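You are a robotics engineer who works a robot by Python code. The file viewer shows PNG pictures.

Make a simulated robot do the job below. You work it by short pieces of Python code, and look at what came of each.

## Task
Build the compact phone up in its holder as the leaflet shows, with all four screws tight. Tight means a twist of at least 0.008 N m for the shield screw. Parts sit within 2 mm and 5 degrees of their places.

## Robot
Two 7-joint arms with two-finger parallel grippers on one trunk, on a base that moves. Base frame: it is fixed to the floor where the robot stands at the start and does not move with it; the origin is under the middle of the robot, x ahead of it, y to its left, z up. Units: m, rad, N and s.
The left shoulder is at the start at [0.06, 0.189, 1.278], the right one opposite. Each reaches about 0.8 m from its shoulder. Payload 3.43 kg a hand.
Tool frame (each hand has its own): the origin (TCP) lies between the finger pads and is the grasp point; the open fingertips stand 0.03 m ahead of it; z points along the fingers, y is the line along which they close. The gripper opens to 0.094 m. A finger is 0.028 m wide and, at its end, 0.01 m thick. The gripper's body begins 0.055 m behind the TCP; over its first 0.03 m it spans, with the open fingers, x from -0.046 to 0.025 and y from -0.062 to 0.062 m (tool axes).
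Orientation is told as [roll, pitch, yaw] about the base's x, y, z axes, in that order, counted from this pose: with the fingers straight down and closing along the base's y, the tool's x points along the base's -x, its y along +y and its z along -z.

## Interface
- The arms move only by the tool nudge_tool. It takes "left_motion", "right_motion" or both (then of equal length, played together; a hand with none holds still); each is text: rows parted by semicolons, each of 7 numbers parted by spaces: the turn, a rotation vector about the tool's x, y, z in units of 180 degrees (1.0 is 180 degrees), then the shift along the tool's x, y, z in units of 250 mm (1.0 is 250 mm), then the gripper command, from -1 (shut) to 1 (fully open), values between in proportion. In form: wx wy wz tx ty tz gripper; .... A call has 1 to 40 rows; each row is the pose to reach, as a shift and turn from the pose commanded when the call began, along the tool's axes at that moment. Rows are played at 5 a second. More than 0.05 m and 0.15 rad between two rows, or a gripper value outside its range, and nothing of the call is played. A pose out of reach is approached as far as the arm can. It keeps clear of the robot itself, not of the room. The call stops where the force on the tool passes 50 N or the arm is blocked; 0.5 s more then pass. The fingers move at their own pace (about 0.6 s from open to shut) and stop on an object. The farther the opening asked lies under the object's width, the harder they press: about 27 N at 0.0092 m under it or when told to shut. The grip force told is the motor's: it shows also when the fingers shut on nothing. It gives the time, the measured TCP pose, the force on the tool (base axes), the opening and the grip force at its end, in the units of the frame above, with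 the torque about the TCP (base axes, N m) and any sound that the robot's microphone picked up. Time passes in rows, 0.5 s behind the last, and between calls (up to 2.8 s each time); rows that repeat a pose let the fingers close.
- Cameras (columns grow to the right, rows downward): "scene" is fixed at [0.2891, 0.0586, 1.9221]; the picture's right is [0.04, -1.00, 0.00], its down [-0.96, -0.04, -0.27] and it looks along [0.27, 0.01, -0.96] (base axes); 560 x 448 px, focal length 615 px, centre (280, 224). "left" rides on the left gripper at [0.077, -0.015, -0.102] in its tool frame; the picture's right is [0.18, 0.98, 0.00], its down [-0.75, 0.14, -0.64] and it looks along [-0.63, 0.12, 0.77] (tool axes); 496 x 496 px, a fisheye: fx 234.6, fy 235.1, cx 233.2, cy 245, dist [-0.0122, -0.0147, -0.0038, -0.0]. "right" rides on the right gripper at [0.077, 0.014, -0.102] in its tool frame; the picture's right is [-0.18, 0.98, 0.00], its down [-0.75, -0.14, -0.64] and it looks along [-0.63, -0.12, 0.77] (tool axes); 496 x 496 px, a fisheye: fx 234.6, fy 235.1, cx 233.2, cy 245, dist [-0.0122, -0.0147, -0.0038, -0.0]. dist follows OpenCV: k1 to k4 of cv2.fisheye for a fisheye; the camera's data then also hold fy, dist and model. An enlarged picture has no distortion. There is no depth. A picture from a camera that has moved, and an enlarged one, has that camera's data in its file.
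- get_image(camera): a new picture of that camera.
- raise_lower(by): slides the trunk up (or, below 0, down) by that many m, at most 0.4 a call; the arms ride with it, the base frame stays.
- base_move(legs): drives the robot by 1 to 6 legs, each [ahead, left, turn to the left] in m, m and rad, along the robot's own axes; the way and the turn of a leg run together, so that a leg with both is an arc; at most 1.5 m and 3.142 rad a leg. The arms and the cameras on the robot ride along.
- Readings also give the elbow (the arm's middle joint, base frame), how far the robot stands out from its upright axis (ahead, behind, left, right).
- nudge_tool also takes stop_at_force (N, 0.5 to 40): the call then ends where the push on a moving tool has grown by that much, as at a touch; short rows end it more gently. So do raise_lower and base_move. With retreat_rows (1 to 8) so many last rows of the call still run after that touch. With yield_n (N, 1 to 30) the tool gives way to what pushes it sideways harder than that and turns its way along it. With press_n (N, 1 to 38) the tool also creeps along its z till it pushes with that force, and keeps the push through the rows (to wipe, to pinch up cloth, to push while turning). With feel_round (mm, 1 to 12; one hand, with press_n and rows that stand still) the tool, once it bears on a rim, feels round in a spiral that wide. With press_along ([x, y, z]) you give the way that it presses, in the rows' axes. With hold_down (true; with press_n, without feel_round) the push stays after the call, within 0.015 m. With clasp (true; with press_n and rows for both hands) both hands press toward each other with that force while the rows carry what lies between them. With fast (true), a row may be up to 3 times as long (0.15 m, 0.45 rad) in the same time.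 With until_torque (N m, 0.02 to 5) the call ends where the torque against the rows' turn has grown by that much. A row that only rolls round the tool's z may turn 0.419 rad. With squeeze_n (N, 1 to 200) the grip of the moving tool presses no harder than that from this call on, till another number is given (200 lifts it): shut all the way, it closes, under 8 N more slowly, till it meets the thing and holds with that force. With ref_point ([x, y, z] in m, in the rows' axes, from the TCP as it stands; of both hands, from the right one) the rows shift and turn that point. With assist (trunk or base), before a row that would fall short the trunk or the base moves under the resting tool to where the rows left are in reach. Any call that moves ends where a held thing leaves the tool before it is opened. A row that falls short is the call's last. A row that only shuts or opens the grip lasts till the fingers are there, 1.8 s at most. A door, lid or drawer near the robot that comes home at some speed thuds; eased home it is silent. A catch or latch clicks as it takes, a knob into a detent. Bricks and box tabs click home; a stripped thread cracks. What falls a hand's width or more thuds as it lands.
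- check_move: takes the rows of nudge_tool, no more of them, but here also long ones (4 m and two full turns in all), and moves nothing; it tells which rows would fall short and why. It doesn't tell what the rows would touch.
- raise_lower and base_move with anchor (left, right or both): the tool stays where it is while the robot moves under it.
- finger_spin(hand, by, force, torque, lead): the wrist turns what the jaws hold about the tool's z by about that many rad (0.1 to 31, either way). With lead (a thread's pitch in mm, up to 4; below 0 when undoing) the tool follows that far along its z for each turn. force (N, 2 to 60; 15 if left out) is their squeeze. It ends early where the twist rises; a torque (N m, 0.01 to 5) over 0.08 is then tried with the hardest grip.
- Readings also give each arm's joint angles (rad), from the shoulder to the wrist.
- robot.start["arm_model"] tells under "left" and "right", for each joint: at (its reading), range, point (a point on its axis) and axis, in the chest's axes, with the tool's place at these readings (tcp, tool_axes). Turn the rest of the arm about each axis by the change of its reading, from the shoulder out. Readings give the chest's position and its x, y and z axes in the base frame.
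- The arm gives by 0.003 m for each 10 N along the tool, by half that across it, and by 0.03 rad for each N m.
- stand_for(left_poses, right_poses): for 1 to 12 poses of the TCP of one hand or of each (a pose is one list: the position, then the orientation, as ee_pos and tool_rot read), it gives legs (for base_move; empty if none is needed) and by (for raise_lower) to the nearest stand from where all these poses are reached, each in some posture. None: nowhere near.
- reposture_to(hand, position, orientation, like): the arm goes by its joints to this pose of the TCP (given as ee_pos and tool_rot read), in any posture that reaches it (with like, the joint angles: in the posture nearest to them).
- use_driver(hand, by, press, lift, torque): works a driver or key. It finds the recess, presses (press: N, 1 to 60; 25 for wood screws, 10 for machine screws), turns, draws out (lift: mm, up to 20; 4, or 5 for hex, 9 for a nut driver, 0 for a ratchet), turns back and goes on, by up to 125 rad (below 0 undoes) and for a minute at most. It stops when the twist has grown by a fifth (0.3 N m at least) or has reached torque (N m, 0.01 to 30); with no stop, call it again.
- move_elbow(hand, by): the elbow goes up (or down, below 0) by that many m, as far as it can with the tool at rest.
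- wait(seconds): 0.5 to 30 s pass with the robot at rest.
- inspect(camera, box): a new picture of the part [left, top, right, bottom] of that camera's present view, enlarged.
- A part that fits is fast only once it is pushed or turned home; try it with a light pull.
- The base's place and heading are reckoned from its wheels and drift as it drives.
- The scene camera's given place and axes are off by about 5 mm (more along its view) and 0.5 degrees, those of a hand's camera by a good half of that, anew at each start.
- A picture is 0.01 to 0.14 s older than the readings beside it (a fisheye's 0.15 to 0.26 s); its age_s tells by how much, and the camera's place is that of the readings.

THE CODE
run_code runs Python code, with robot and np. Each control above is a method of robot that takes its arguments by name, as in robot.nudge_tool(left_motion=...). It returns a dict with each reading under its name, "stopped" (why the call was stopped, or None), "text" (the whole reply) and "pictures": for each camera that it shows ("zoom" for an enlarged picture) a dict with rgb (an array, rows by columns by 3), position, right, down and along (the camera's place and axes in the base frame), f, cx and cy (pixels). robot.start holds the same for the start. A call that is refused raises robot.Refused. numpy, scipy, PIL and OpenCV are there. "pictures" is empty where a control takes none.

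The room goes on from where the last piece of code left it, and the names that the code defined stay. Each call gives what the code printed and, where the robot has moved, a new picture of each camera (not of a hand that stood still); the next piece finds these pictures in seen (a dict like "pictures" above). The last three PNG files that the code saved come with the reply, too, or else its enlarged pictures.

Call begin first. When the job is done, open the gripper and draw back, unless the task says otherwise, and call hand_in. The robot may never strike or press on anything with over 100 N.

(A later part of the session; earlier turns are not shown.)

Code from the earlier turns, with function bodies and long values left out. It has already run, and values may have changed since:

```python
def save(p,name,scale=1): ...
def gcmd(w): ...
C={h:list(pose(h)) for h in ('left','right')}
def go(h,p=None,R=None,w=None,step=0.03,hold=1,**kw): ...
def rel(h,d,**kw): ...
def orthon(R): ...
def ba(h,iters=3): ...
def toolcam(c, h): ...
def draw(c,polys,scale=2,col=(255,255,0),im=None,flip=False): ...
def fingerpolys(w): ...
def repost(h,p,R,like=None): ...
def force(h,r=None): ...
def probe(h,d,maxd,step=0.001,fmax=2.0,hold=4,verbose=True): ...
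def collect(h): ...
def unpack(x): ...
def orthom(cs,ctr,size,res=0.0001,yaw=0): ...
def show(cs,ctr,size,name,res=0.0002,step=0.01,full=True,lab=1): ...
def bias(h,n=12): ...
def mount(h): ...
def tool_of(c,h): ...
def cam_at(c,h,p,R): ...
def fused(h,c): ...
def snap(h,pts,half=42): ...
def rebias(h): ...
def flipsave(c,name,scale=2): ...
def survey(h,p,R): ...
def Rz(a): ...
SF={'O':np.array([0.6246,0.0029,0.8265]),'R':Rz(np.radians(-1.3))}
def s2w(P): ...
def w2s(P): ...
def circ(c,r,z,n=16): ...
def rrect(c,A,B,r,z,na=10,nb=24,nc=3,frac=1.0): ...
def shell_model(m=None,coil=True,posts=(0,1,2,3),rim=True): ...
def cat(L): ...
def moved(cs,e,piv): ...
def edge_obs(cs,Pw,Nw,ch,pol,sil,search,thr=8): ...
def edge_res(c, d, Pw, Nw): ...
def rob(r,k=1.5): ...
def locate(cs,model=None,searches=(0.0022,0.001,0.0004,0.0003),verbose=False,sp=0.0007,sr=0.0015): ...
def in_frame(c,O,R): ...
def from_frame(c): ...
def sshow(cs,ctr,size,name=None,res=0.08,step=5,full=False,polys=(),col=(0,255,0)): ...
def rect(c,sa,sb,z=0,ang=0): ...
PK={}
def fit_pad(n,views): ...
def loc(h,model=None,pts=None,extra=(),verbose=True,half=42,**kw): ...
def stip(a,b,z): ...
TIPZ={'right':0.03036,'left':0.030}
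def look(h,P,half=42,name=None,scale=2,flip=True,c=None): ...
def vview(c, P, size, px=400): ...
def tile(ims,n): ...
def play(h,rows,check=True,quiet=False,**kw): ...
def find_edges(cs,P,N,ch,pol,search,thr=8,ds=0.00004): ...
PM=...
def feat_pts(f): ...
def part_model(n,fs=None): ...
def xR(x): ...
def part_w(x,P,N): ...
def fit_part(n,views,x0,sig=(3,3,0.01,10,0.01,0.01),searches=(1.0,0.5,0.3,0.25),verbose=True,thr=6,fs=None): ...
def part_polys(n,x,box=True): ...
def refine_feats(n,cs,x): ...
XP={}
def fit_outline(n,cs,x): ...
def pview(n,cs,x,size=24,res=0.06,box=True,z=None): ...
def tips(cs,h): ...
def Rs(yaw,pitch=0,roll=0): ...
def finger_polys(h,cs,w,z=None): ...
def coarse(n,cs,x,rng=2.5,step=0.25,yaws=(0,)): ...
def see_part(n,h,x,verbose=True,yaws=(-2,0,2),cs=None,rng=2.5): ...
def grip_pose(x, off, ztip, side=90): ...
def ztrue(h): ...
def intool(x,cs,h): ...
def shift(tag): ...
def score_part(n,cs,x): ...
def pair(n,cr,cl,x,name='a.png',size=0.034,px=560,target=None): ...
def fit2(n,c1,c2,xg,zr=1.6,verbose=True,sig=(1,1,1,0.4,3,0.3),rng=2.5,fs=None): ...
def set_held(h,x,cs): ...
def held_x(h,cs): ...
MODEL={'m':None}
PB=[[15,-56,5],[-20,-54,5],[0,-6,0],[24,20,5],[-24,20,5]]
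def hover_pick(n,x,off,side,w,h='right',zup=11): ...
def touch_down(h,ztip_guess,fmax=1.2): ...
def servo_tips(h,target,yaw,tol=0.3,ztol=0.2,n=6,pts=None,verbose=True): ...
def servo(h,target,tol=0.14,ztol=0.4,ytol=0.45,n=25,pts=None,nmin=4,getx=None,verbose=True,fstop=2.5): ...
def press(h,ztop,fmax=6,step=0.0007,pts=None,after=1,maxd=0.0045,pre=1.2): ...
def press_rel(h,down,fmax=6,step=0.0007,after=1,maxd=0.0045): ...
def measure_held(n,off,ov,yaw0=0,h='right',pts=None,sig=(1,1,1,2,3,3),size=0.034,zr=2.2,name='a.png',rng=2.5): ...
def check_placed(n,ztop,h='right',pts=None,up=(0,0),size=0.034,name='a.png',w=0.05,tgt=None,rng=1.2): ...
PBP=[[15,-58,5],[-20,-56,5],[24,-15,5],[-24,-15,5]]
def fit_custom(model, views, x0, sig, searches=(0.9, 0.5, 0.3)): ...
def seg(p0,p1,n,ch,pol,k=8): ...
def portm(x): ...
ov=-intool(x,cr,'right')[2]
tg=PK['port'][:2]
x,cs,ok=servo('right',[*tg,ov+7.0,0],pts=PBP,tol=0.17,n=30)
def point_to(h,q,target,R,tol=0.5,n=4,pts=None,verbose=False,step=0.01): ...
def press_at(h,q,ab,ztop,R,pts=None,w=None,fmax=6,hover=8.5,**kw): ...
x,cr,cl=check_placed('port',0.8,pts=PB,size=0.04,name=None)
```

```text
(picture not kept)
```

```python
def observer(h,a=0,b=70,z=66,pitch=-20,hold=2):
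    if h=='left': go('left',s2w([a+14,b,z]),Rs(-90,pitch),w=0.094,hold=hold,quiet=True)
    else: go('right',s2w([a+16,-b,z]),Rs(90,pitch),w=0.094,hold=hold,quiet=True)
go('right',stip(0,-55,35),quiet=True); observer('right',b=85)
PT=[[21,40,5],[-21,40,5],[15,58,5],[-15,58,5],[0,-6,0],[15,-56,5],[-20,-54,5]]
go('left',stip(0,30,30),Rs(-90),w=0.053,quiet=True)
cs,ok=servo_tips('left',[0,15,8.5],-90,0.6,0.6,pts=PT,n=3)
o,hit=probe('left',[0,0,-1],0.005,step=0.0006,fmax=1.6,verbose=False); print(o[-1][2])
cs=loc('left',pts=PT); t,ang=tips(cs,'left'); print(t,ang)
TIPZ['left']+= (t[2]-6.3)*1e-3; print(TIPZ)
rel('left',[0,0,0.04],quiet=True)
LW=dict(mb=[0.668,0.178,0.813],aer=[0.718,0.195,0.814],rib1=[0.764,0.21,0.813],rib2=[0.762,0.15,0.813])
go('left',[0.69,0.11,0.90],Rs(-90),w=0.094,quiet=True)
go('left',[0.705,0.112,0.885],Rs(-90),hold=4,quiet=True)
L1=snap('left',[LW['mb']+np.array([0.012,0,0]),LW['mb']-np.array([0.012,0,0]),LW['aer']]); print(L1[0]['position'])
go('left',[0.745,0.135,0.885],Rs(-90),hold=4,quiet=True) if False else None
save(np.hstack([show(L1,LW['mb'],(0.062,0.034),None,0.00007,0.005,full=False),show(L1,LW['aer'],(0.062,0.062),None,0.00007,0.005,full=False)]),'a.png')
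```

```text
tips [-2.07 29.21 30.13] -90.57 [-0.7  0.2  0. ]
 tips [ 0.25 15.87  7.6 ] -90.03 [0.1  0.08 0.1 ]
 tips [ 0.02 15.08  8.12] -90.07 [ 0.   -0.08  0.07]
[0.03 0.82 2.4 ]
loc n 111 inl 109 med 0.017 e [ 0.05 -0.02 -0.33] [-0.11  0.09  0.25]
[ 0.5479 14.8991  5.6087] [ -0.035    0.0453 -90.0147]
{'right': 0.03036, 'left': np.float64(0.02930871494872206)}
[0.6933 0.1841 0.98  ]
at 580 s; pictures: scene, right, left, a.png
```

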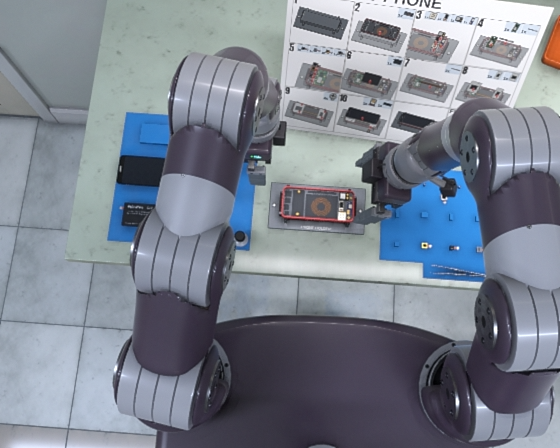

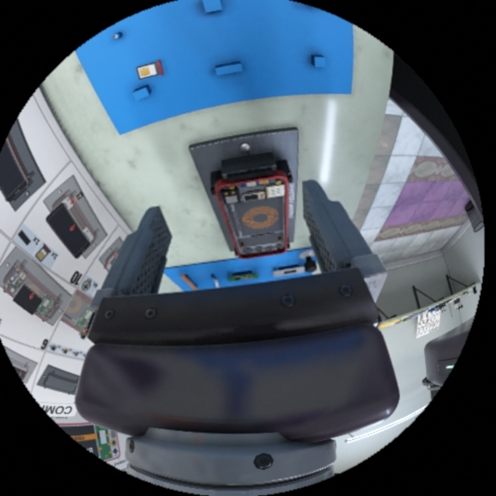

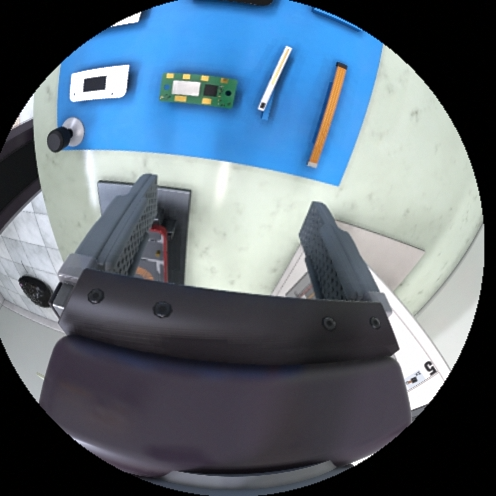

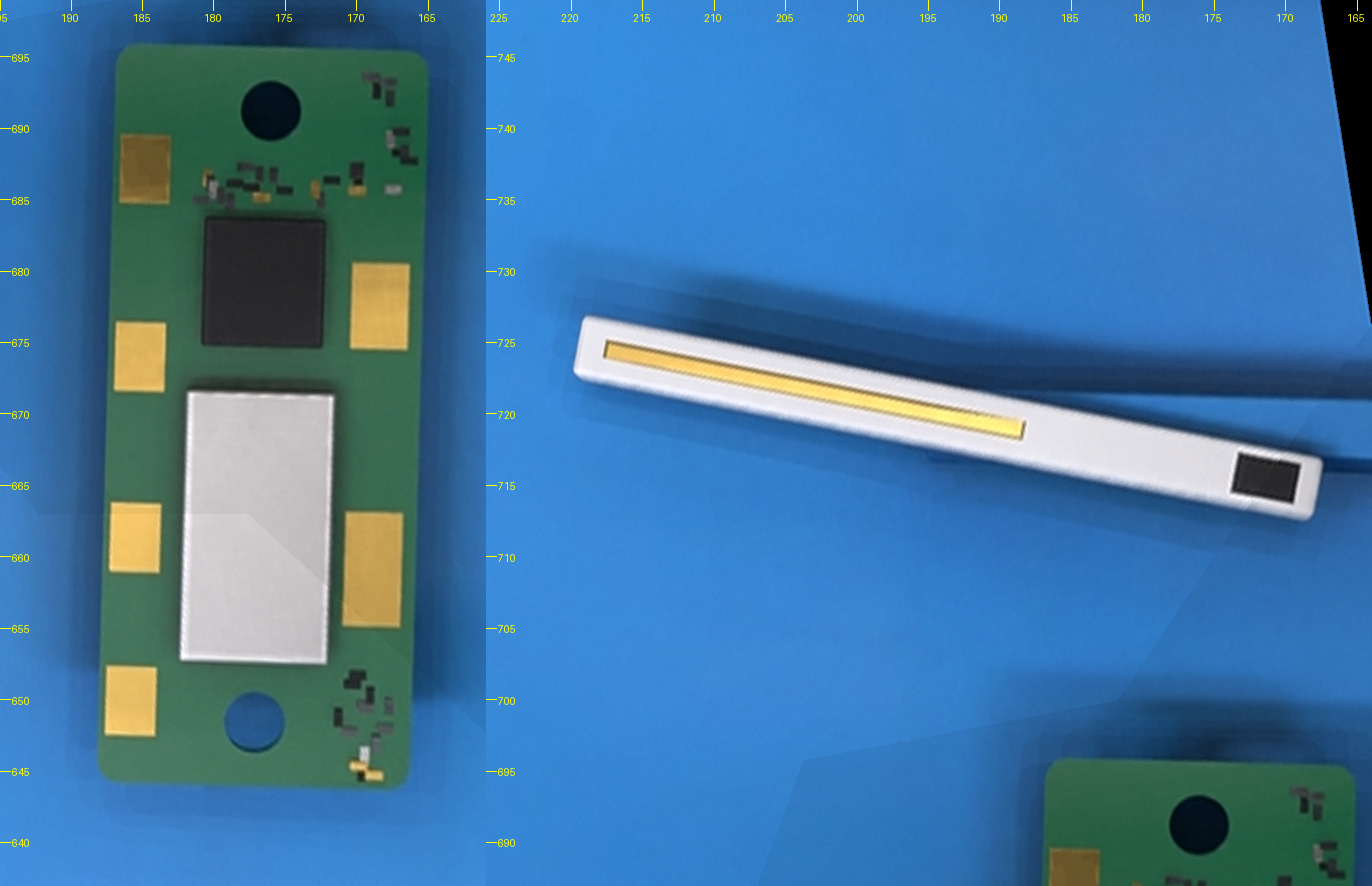

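```python
PM['mb']=dict(h=1.0,size=(51.8,22),f=[['c',21.41,0,4.2,4.2,0,'green',1,0],['c',-21.41,0,4.2,4.2,0,'green',1,0]]+[['r',a,8.7,4.8,3.5,0.05,'gold',-1,0] for a in (17.2,4.0,-8.7,-20.1)]+[['r',7.9,-8.05,6,4,0.05,'gold',-1,0],['r',-10.5,-8.0,8,4,0.05,'gold',-1,0]])
q=w2s([0.6698,0.17655,0.813]); x=fit_part('mb',[L1],[*q,0.15],sig=(3,3,1,10,0.01,0.01),searches=(0.6,0.4,0.3),fs=PM['mb']['f'][:2])
f0=PM['mb']['f']; PM['mb']['f']=[f0[0]]+f0[2:]; refine_feats('mb',L1,x); PM['mb']['f']=[f0[0],f0[1]]+PM['mb']['f'][1:]
for f in PM['mb']['f'][:2]: f[8]=-1
XP['mb']=(x,L1)
PM['aer']=dict(h=3.0,size=(4.3,52.85),f=[['r',0,0,4.2,52.7,-0.1,'blue',1,0],['r',0,9.7,1.2,29.9,0.02,'gold',-1,0],['r',0,-22.5,2.9,4.4,0.05,'lum',1,0]])
q=w2s([0.7197,0.1936,0.814]); xa=fit_part('aer',[L1],[*q,-11.0+1.6],searches=(0.6,0.4,0.3),fs=PM['aer']['f'][:1]); refine_feats('aer',L1,xa); XP['aer']=(xa,L1)
go('left',[0.67,0.16,0.90],Rs(-45),w=0.04,quiet=True)
x,cs=hover_pick('mb',XP['mb'][0],(0,0),0,0.027,h='left')
save(np.hstack([sshow(cs,x[:3],(64,56),None,res=0.1,polys=part_polys('mb',x)+finger_polys('left',cs,0.027,x[2])),sshow(L1,xa[:3],(64,60),res=0.1,polys=part_polys('aer',xa))]),'a.png')
```

```text
mb x [ 40.56 174.21 -13.65   0.04   0.     0.  ] inl [(40, 40)] sd [0.02 0.01 0.1  0.03 0.01 0.01]
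[[21.41, 0, 4.2, 4.2], [17.12, 8.73, 4.86, 3.56], [3.96, 8.71, 4.86, 3.55], [-8.71, 8.72, 4.86, 3.56], [-20.16, 8.73, 4.85, 3.59], [7.96, -8.0, 6.03, 4.05], [-10.49, -8.01, 8.01, 4.04]]
aer x [ 89.86 192.7  -12.4   -9.47   0.    -0.  ] inl [(22, 22)] sd [0.01 0.03 0.01 0.05 0.01 0.01]
[[0, 0, 4.2, 52.7], [0.24, 9.53, 1.12, 29.73], [0.27, -22.67, 2.82, 4.45]]
mb x [ 39.71 174.53 -13.65   0.14  -0.     0.01] inl [(80, 93)] sd [0.01 0.01 0.01 0.03 0.01 0.01]
(array([ 39.4144, 174.4307,  -5.701 ]), array([-0.0517,  0.1271, -0.2981]))
correction [0.29 0.1 ] 0.44
mb x [ 39.76 174.62 -13.66   0.18  -0.     0.01] inl [(102, 102)] sd [0.01 0.01 0.01 0.03 0.01 0.01]
[0.5831 0.0277 8.3441]
at 586 s; pictures: scene, left, a.png
```

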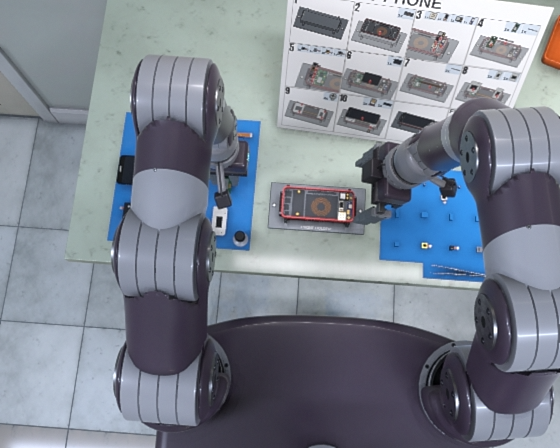

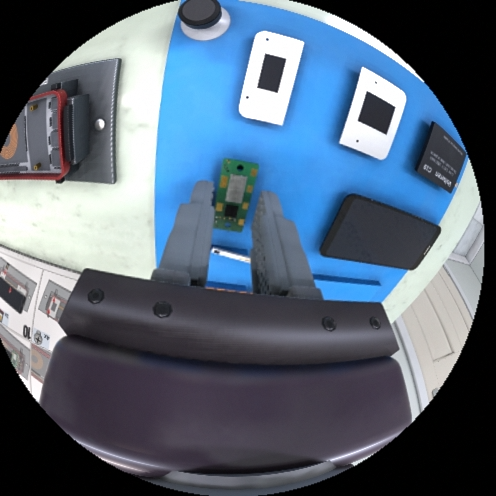

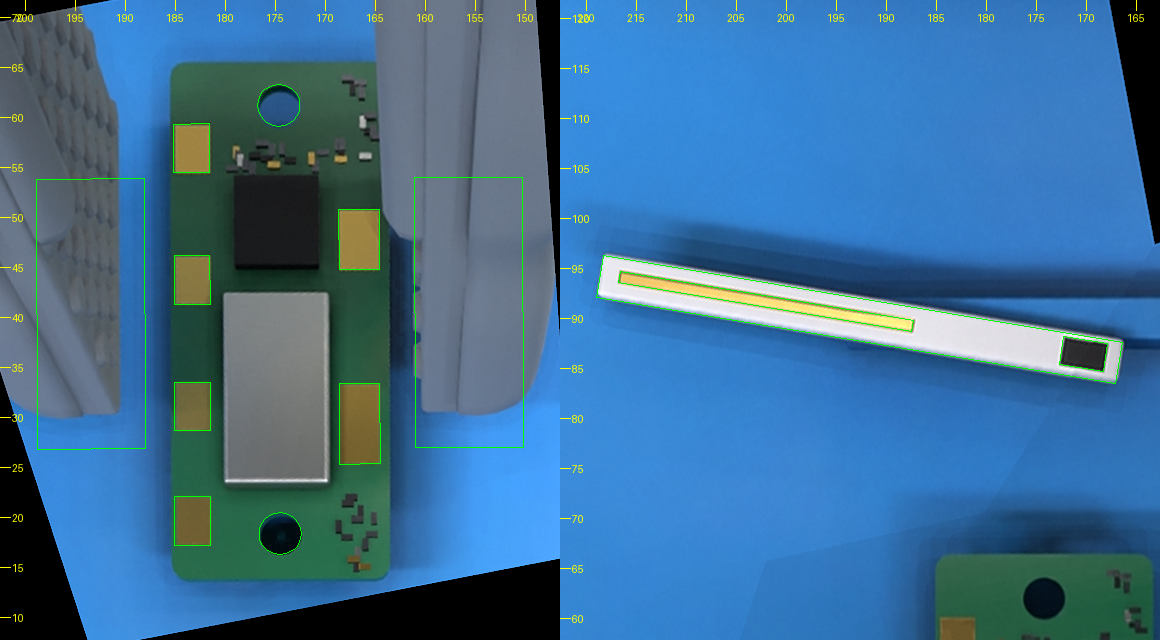

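```python
def servo_to_part(h,n,x,off,ov,side,tol=(0.5,0.5,0.25),tries=6,zs=2.0,first_up=0):
    for k in range(tries):
        cs=snap(h,[s2w(x[:3])]) if max(PM[n]['size'])<40 else snap(h,[s2w(x[:3]+xR(x)@np.array(v)) for v in ([0.28*PM[n]['size'][0],0.28*PM[n]['size'][1],0],[-0.28*PM[n]['size'][0],-0.28*PM[n]['size'][1],0],[0.28*PM[n]['size'][0],-0.28*PM[n]['size'][1],0],[-0.28*PM[n]['size'][0],0.28*PM[n]['size'][1],0])])
        x=fit_part(n,[cs],coarse(n,cs,x,2.0,yaws=(-0.5,0,0.5)),sig=(3,3,zs,5,0.1,0.1),searches=(0.5,0.4,0.3,0.25),verbose=False)
        t,ang=tips(cs,h); q=x[:3]+Rz(np.radians(x[3]))@[off[0],off[1],-ov]; e=q-t; dy=(x[3]+side-ang[2]+180)%360-180
        print(' to part e',e.round(2),round(dy,2),'x',x[:4].round(2),'F',force(h))
        if (np.abs(e)<tol).all() or k==tries-1: break
        if k==0: e[2]+=first_up
        go(h,C[h][0]+SF['R']@e*1e-3,Rz(np.radians(dy if abs(dy)>0.25 else 0))@C[h][1],step=0.003,hold=4,quiet=True,check=False)
    return x,cs
x,cs=servo_to_part('left','mb',x,(0,0),1.4,0,first_up=1)
go('left',w=0.0198,hold=5)
rel('left',[0,0,0.025],step=0.005,hold=1,quiet=True)
go('left',[0.65,0.11,0.89],quiet=True)
go('right',s2w([16,-75,60]),Rs(90,-20),hold=1,quiet=True)
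go('left',stip(0,36.3,28),Rs(0),quiet=True)
go('left',stip(0,36.3,12),Rs(0),hold=4,step=0.008)
PT0=[[21,40,5],[-21,40,5],[-18,58,5],[0,-6,0],[-24,10,5],[22,55,5]]
x,c1,c2=measure_held('mb',(0,0),1.4,yaw0=-90,h='left',pts=PT0,size=0.065,sig=(1,1,1,1,1,1))
```

```text
to part e [ -0.33   0.07 -10.33] -0.09 x [ 40.04 174.67 -14.25   0.1 ] F [ 0.04 -0.02  0.03]
 to part e [ 0.51 -0.04 -0.4 ] -0.04 x [ 40.25 174.95 -13.59   0.16] F [ 0.17 -0.13  0.09]
 to part e [-0.41 -0.17 -0.56] -0.08 x [ 40.   174.43 -14.2    0.12] F [ 0.08 -0.15  0.17]
 to part e [-0.06  0.83  0.18] -0.07 x [ 39.88 175.03 -14.14   0.13] F [ 0.26  0.1  -0.38]
 to part e [ 0.17 -0.28 -0.02] -0.02 x [ 40.37 174.94 -14.     0.17] F [-0.34  0.14  0.06]
left at [0.6698 0.1774 0.8406] [ 0.   0.  -1.1] err [ 0.1 -0.1  0.3] [-0.1  0.1 -0.3] F [-0.18, -0.05, 0.12] w 0.0215 gf 4.5
left at [0.6254 0.0399 0.8684] [ 0.   0.  -1.6] err [-0.3 -1.5 -0.5] [ 0.1 -0.  -0.2] F [0.09, -0.29, -0.42] w 0.0215 gf 4.2
loc n 92 inl 88 med 0.014 e [ 0.04  0.04 -0.23] [-0.71  0.26 -0.22]
loc n 165 inl 161 med 0.023 e [ 0.08  0.09 -0.01] [-0.71 -0.01  0.04]
mb x [-1.21 35.82 14.72 -0.52  5.74  0.13] inl [(93, 93), (18, 18)] sd [0.01 0.01 0.02 0.03 0.14 0.05]
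in tool [ 0.03 -0.02 -2.68] hand yaw -0.45
at 599 s; pictures: scene, right, left, a.png
```

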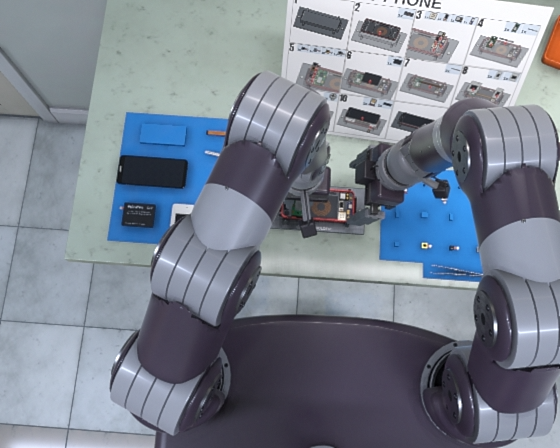

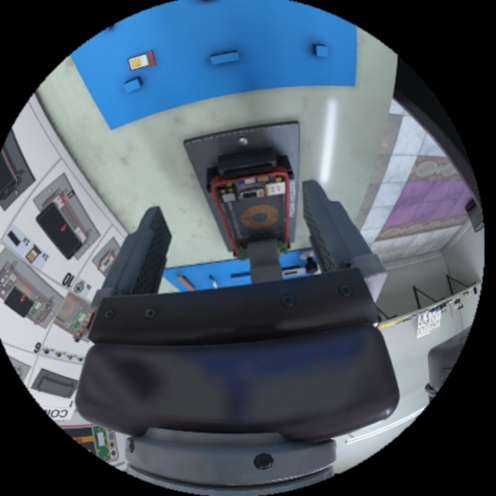

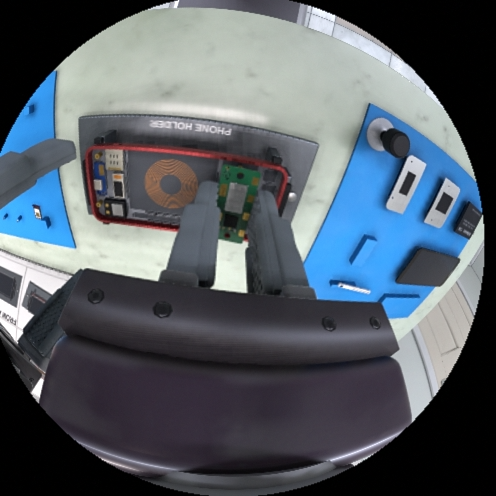

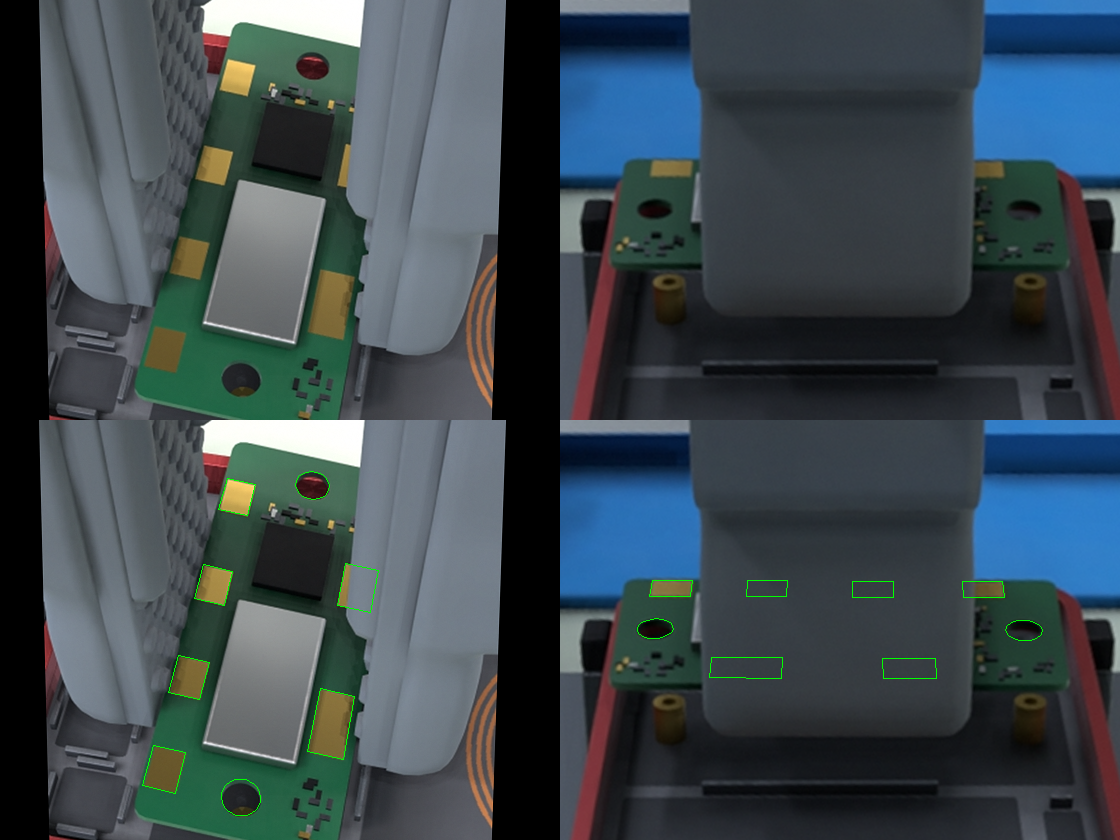

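```python
tg=[0.01,36.32]
x,cs,ok=servo('left',[*tg,6.9,0],pts=PT0,tol=0.16,ytol=0.3,n=30)
if ok:
    for dz in (0.0013,0.0012):
        rel('left',[0,0,-dz],hold=4,check=False)
        cs=loc('left',pts=PT0,verbose=False); xh=held_x('left',cs); xs=fit_part('mb',[cs],xh,sig=(1,1,1,1,2,2),searches=(0.7,0.5,0.3),verbose=False); print('hand',xh.round(2),'seen',xs.round(2))
    c2=loc('right',extra=[s2w(xs[:3])]); c1=loc('left',pts=PT0,extra=[s2w(xs[:3])]); pair('mb',c1,c2,xs,size=0.065)
```

```text
servo True tries 17 last err [ 0.05  0.08 -0.08  0.03] sd [0.26 0.23 0.28 0.02] tips z 4.30 F [-0.22 -0.03  0.07]
left at [0.6268 0.0398 0.8591] [-0.  0. -1.] err [-0.2 -1.1 -0.7] [ 0.1  0.1 -0.2] F [0.23, 0.15, 0.38] w 0.0215 gf 4.3
hand [-0.   35.93  5.27 -0.06  5.68  0.08] seen [ 0.11 35.97  5.04  0.05  6.12 -0.31]
left at [0.6268 0.0398 0.8579] [-0.  0. -1.] err [-1.2 -0.6 -0. ] [ 0.2  0.1 -0.2] F [-0.01, -0.02, 0.02] w 0.0215 gf 4.5
hand [-0.05 36.07  4.3   0.    5.78  0.01] seen [ 0.13 36.11  4.02 -0.06  5.75 -0.12]
loc n 169 inl 168 med 0.020 e [ 0.08  0.09 -0.02] [-0.3   0.15  0.03]
loc n 121 inl 119 med 0.013 e [-0.01 -0.1  -0.26] [-0.03  0.32 -0.26]
at 625 s; pictures: scene, left, a.png
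```

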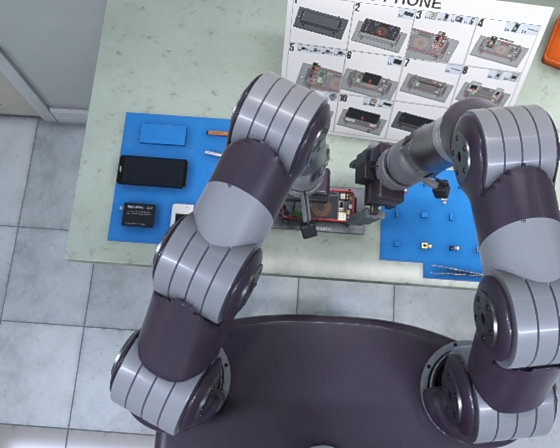

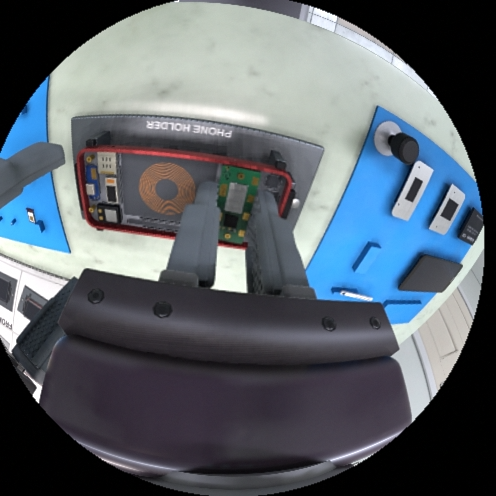

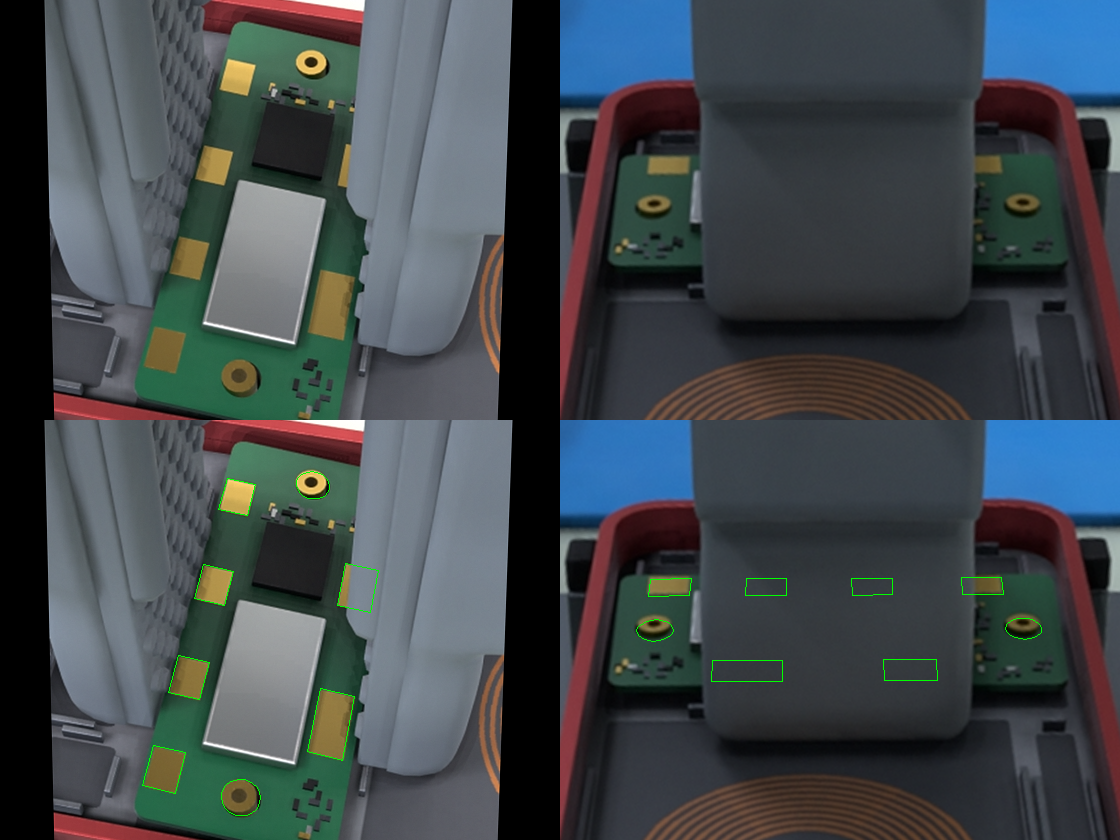

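```python
go('left',w=0.0255,hold=4)
rel('left',[0,0,0.012],step=0.005,hold=1,quiet=True); go('left',w=0.05,hold=4,quiet=True)
x,c1,c2=check_placed('mb',1.0,h='left',pts=PT0,size=0.065,name=None)
if x[2]<1.6:
    press_at('left',(0,0,0),(-1,36.3),3.2,Rs(0),pts=PT0,w=0.001,fmax=8)
    go('left',stip(0,36,22),w=0.06,hold=4,quiet=True)
    x,c1,c2=check_placed('mb',1.0,h='left',pts=PT0,size=0.065)
```

```text
left at [0.6268 0.0398 0.8579] [-0.  0. -1.] err [-1.3 -0.2  0.2] [ 0.2  0.1 -0.2] F [0.01, 0.38, 0.82] w 0.0256 gf 0.0
mb x [ 0.08 36.53  0.83  0.08  0.28 -0.08] inl [(92, 93), (7, 7)] sd [0.02 0.01 0.04 0.03 0.16 0.08]
off [0.06 0.23]
point at [-0.95 36.57  8.8 ]
press [(4.6, -0.2), (5.3, -0.4), (6.0, -0.1), (6.7, -0.1), (7.4, 1.9), (8.1, 5.0), (8.8, 8.1)] heard False F [-1.77  0.46  8.34]
mb x [ 0.01 36.57  1.    0.02 -0.17 -0.03] inl [(92, 92), (34, 34)] sd [0.01 0.01 0.02 0.03 0.08 0.06]
off [0.   0.27]
at 643 s; pictures: scene, left, a.png
```

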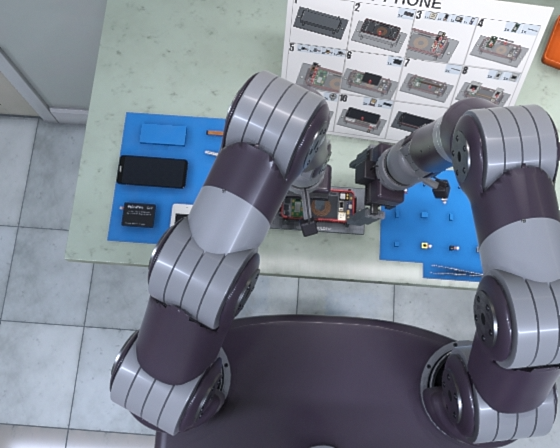

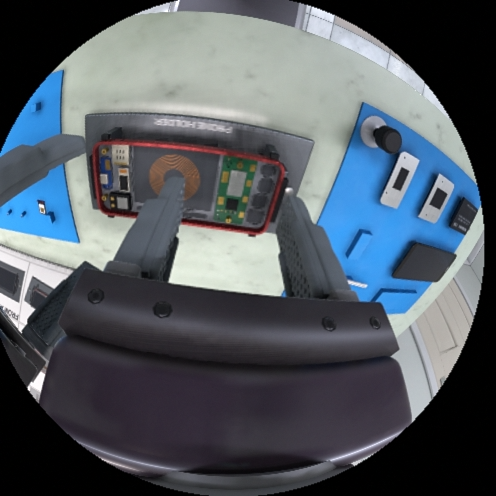

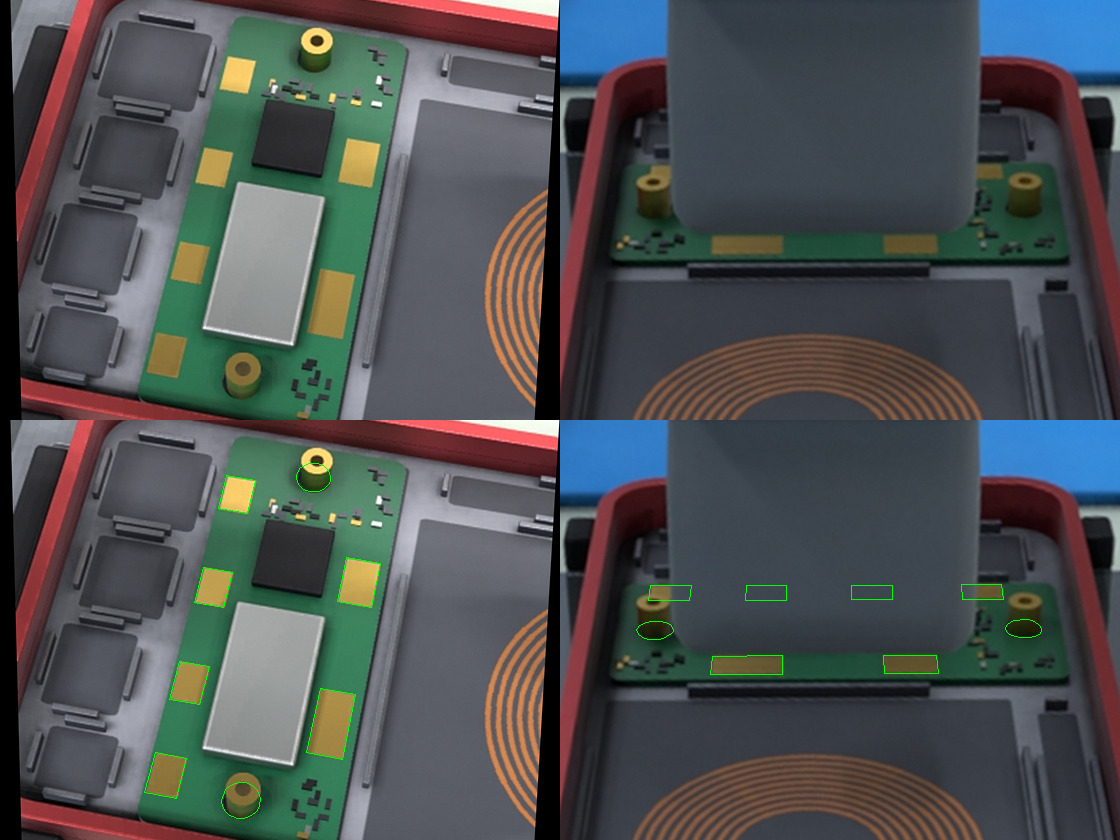

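```python
press_at('left',(0,0,0),(0,36.3),2.3,Rs(0),pts=PT0,w=0.001,fmax=13,maxd=0.007)
go('left',stip(0,36,22),w=0.06,hold=4,quiet=True)
x,c1,c2=check_placed('mb',1.0,h='left',pts=PT0,size=0.065,name=None)
```

```text
point at [-0.01 36.01  8.76]
press [(5.5, -0.1), (6.2, 0.0), (6.9, 2.4), (7.6, 5.6), (8.3, 5.8), (9.0, 8.1), (9.7, 10.8), (10.4, 10.9), (11.1, 13.6)] heard False F [-0.69  1.87 13.56]
mb x [-0.21 36.49  1.02  0.02 -0.11  0.01] inl [(93, 94), (34, 34)] sd [0.01 0.01 0.02 0.03 0.11 0.07]
off [-0.23  0.18]
at 660 s; pictures: scene, a.png
```

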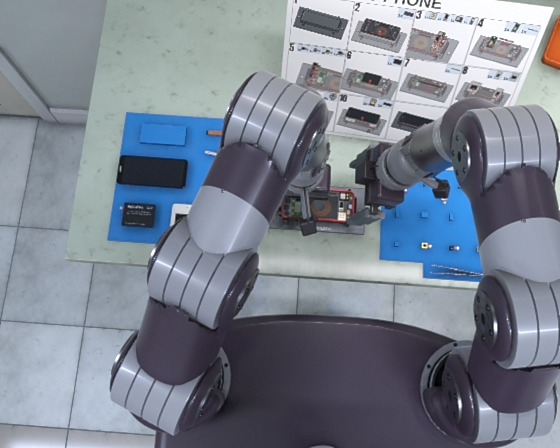

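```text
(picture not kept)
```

```python
for f in PM['aer']['f'][1:]: f[1]=0.0
PM['aer']['f'][0]=['r',0,0,4.0,52.5,0,'lum',-1,0]
xa=XP['aer'][0].copy(); xa[0]+=0.24
xa=fit_part('aer',[L1],xa,searches=(0.4,0.3),fs=PM['aer']['f'][1:]); xa=fit_outline('aer',L1,xa) if False else xa
P,N,ch,pol,sil=part_model('aer',PM['aer']['f'][:1]); d,ok=edge_obs(L1,*part_w(xa,P,N),ch,pol,sil,0.0005,5); r=edge_res(L1[0],d,*part_w(xa,P,N))*1e3*np.sign(edge_res(L1[0],d,*part_w(xa,P+N*0.5,N))-edge_res(L1[0],d,*part_w(xa,P,N)))
for nm,k in (('+a',N[:,0]>0.5),('-a',N[:,0]<-0.5),('+b',N[:,1]>0.5),('-b',N[:,1]<-0.5)): print(nm,(-r[k&ok]).mean().round(2),(k&ok).sum())
go('left',[0.66,0.12,0.91],Rs(-45),quiet=True)
go('left',[0.70,0.19,0.89],Rs(-95),w=0.011,quiet=True)
x,cs=hover_pick('aer',xa,(0,-1),-90,0.011,h='left')
sshow(cs,x[:3],(44,70),'a.png',res=0.07,polys=part_polys('aer',x)+finger_polys('left',cs,0.011,x[2]))
```

```text
aer x [ 90.11 192.66 -12.4   -9.43   0.     0.  ] inl [(46, 46)] sd [0.01 0.02 0.01 0.04 0.01 0.01]
+a 0.07 16
-a 0.1 1
+b 0.12 3
-b 0.13 3
aer x [ 90.35 193.24 -12.4   -9.34   0.    -0.  ] inl [(48, 56)] sd [0.01 0.04 0.01 0.04 0.01 0.01]
(array([ 89.1417, 191.6631,  -3.5152]), array([ -0.0271,   0.0539, -99.5153]))
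correction [1.04 0.59] 0.18
aer x [ 90.92 192.93 -12.4   -9.21   0.    -0.  ] inl [(45, 52)] sd [0.01 0.03 0.01 0.05 0.01 0.01]
[ 1.142  -0.0281  8.9528]
at 668 s; pictures: scene, left, a.png
```

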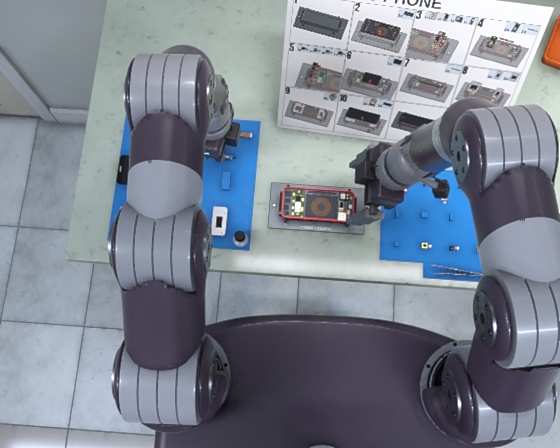

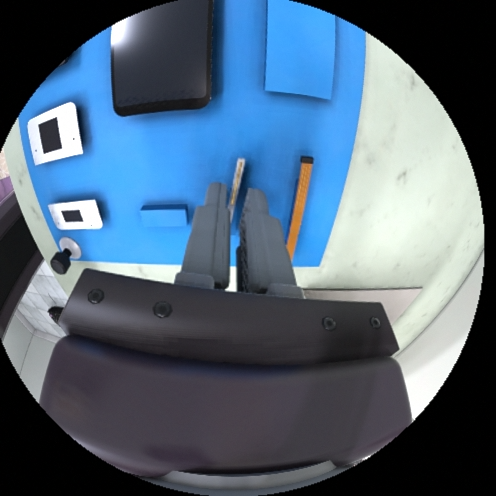

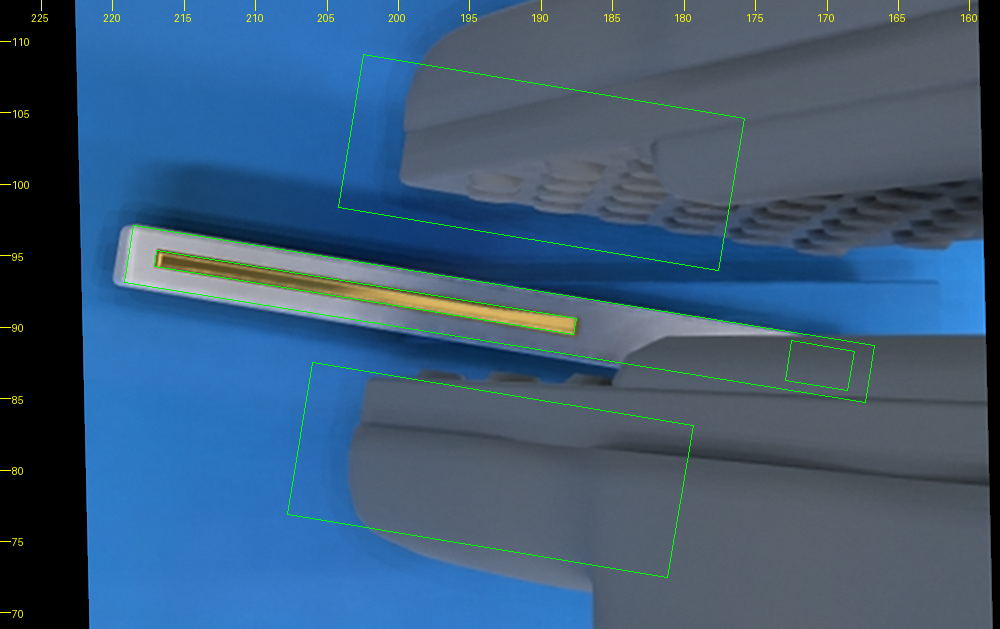

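```python
t,ang=tips(cs,'left'); rel('left',[0,0,(-13.9-t[2])*1e-3],step=0.003,hold=4)
for k in range(3):
    x,cs=see_part('aer','left',x,yaws=(0,),rng=1.5,verbose=False); it=intool(x,cs,'left'); print(it)
    if abs(it[1])<0.35 and abs(it[2]+1.5)<0.35: break
    rel('left',C['left'][1]@np.array([0,it[1],it[2]+1.5])*1e-3,hold=4,quiet=True)
def shut(h,n=4,rows=8):
    return play(h,[(C[h][0],C[h][1],-1.0)]*rows,check=False,squeeze_n=n)
shut('left',4)
rel('left',[0,0,0.02],step=0.005,hold=4)
go('left',[0.69,0.14,0.90],Rs(-90),quiet=True)
go('right',s2w([16+24,-95,62]),Rs(90,-20),hold=1,quiet=True)
go('left',stip(23.75,-7.5,30),Rs(-90),quiet=True)
go('left',stip(23.75,-7.5,12),Rs(-90),hold=4,step=0.008)
PTA=[[21,40,5],[-21,40,5],[15,58,5],[-15,58,5],[-10,-6,0],[-20,-54,5]]
x,c1,c2=measure_held('aer',(1.1,0),1.5,h='left',pts=PTA,size=0.05,sig=(1,1,1,1,2,0.3))
```

```text
left at [0.7207 0.1933 0.8415] [   0.     0.  -100.9] err [-0.4  0.2  0.2] [ 0.1  0.  -0.3] F [-0.41, -0.14, -0.02] w 0.0113 gf 0.1
[ 0.9174 -0.0244 -1.2142]
left at [0.7207 0.1933 0.8415] [   0.     0.  -100.9] err [-0.3  0.1 -0. ] [ 0.   0.1 -0.3] F [-0.04, -0.04, 0.06] w 0.004 gf 5.0
left at [0.7207 0.1933 0.8615] [   0.     0.  -100.9] err [ 0.1 -0.9 -0.6] [ 0.   0.1 -0.3] F [-0.05, -0.06, -0.11] w 0.004 gf 4.6
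left at [ 0.6479 -0.0046  0.8684] [  0.    0.  -91.6] err [-0.4  0.2  1.1] [ 0.   0.1 -0.4] F [0.19, -0.1, -0.24] w 0.004 gf 4.7
loc n 166 inl 165 med 0.017 e [-0.02  0.01 -0.35] [-0.3   0.96 -1.14]
loc n 92 inl 91 med 0.029 e [ 0.01  0.06 -0.07] [-1.16  0.39  0.19]
aer x [22.53 -4.89 14.81 -0.58 -0.15 -0.06] inl [(32, 44), (45, 52)] sd [0.01 0.04 0.03 0.03 0.07 0.3 ]
in tool [ 1.47 -0.01 -2.88] hand yaw -90.71
at 680 s; pictures: scene, right, left, a.png
```

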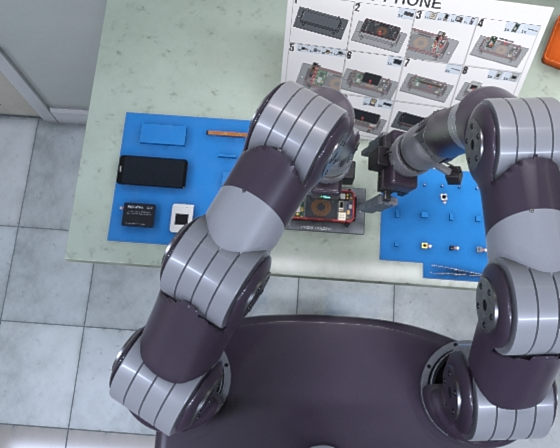

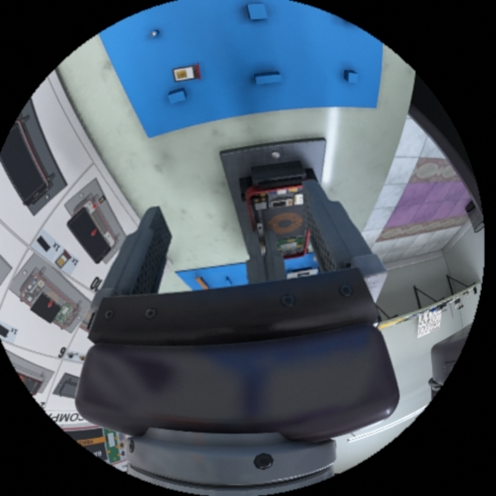

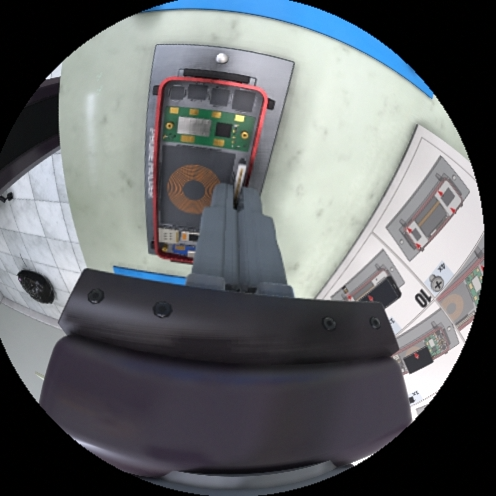

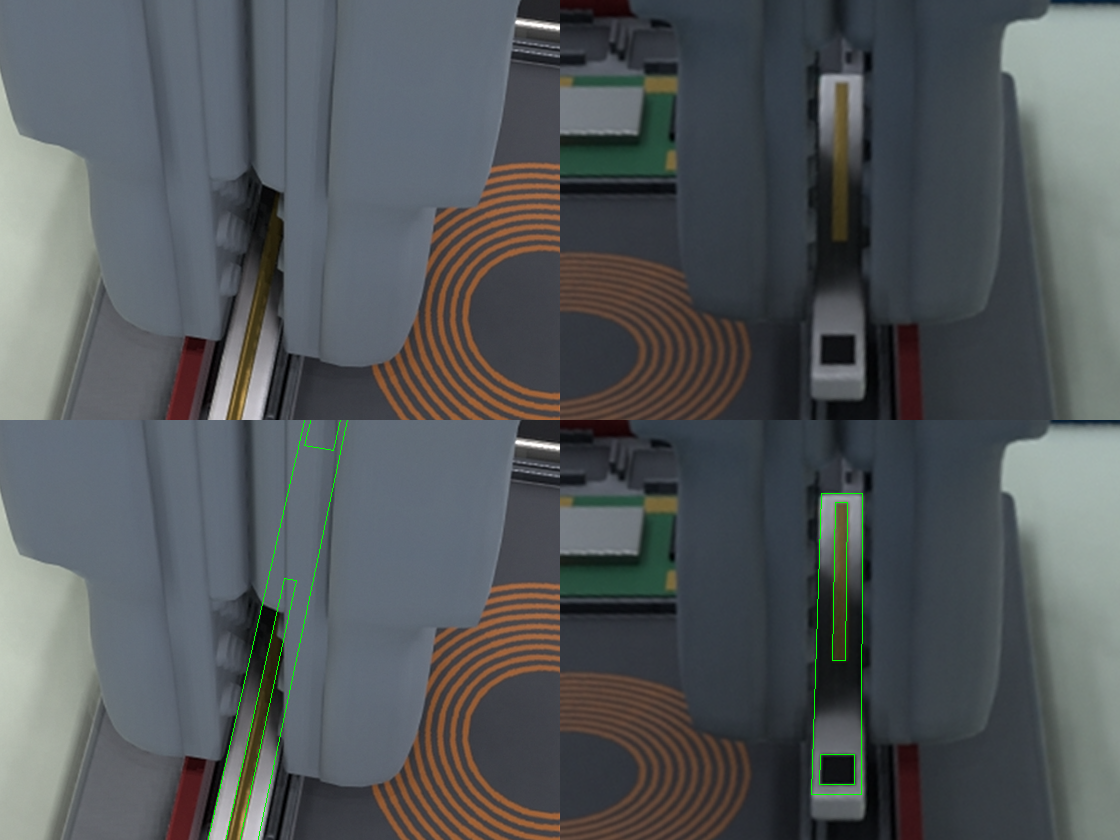

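```python
def ends(x): return [s2w(x[:3]+xR(x)@np.array([0,b,0])) for b in (20,-20)]
c1=loc('left',pts=PTA,extra=ends(x)[:1]); c2=loc('right',extra=ends(x))
x=fit_part('aer',[c1,c2],x,sig=(1,1,1,1,2,0.3),searches=(0.9,0.6,0.4,0.25)); print(intool(x,c1,'left')); set_held('left',x,c1); ov=-intool(x,c1,'left')[2]
tg=PK['aer'][:2]
x,cs,ok=servo('left',[*tg,ov+9.0,0],pts=PTA[:5],tol=0.4,n=6,nmin=4)
x,cs,ok=servo('left',[*tg,ov+6.95,0],pts=PTA[:5],tol=(0.1,0.22),ytol=0.25,n=35,nmin=6)
c1=loc('left',pts=PTA,extra=ends(x)[:1]); c2=loc('right',extra=ends(x))
x=fit_part('aer',[c1,c2],held_x('left',c1),sig=(1,1,1,1,2,0.3),searches=(0.5,0.4,0.25)); print(x[:2]-tg)
ok=ok and abs(x[0]-tg[0])<0.16 and abs(x[1]-tg[1])<0.3
if ok:
    go('left',w=0.0095,hold=5,squeeze_n=200) if False else play('left',[(C['left'][0],C['left'][1],gcmd(0.0095))]*5,check=False,squeeze_n=200)
    rel('left',[0,0,0.012],step=0.005,hold=1,quiet=True); go('left',w=0.05,hold=4,quiet=True)
    x,c1,c2=check_placed('aer',2.6,h='left',pts=PTA,size=0.06)
else: save(np.zeros((8,8,3),np.uint8),'a.png')
```

```text
loc n 166 inl 165 med 0.016 e [-0.02  0.   -0.35] [-0.3   0.96 -1.13]
loc n 93 inl 93 med 0.028 e [ 0.04  0.07 -0.05] [-1.12  0.55 -0.  ]
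aer x [22.53 -4.96 14.84 -0.45 -0.1  -0.09] inl [(30, 35), (40, 48)] sd [0.01 0.03 0.03 0.03 0.05 0.29]
[ 1.4044 -0.0067 -2.9017]
servo True tries 4 last err [ 0.04  0.14 -0.05 -0.04] sd [0.35 0.51 0.1  0.01] tips z 9.04 F [0.18 0.21 0.11]
servo True tries 6 last err [-0.07  0.01 -0.02 -0.05] sd [0.11 0.01 0.14 0.  ] tips z 6.97 F [ 0.01 -0.13 -0.11]
loc n 167 inl 166 med 0.012 e [ 0.03  0.12 -0.28] [-0.61  0.13 -0.33]
loc n 85 inl 85 med 0.021 e [ 0.01  0.11 -0.07] [-1.07  0.46  0.1 ]
aer x [23.86 -6.56  9.82 -0.04 -0.22 -0.09] inl [(34, 37), (45, 53)] sd [0.01 0.03 0.03 0.03 0.05 0.29]
[ 0.1083 -0.0252]
left at [ 0.6492 -0.0054  0.8632] [  0.   -0.  -91.3] err [0.3 0.5 0.1] [ 0.   0.2 -0.2] F [-0.05, -0.01, 0.09] w 0.01 gf 0.0
aer x [23.79 -6.4   2.51 -0.01  0.05  0.88] inl [(64, 72), (70, 73)] sd [0.01 0.02 0.02 0.02 0.06 1.51]
off [0.04 0.13]
at 695 s; pictures: scene, left, a.png
```

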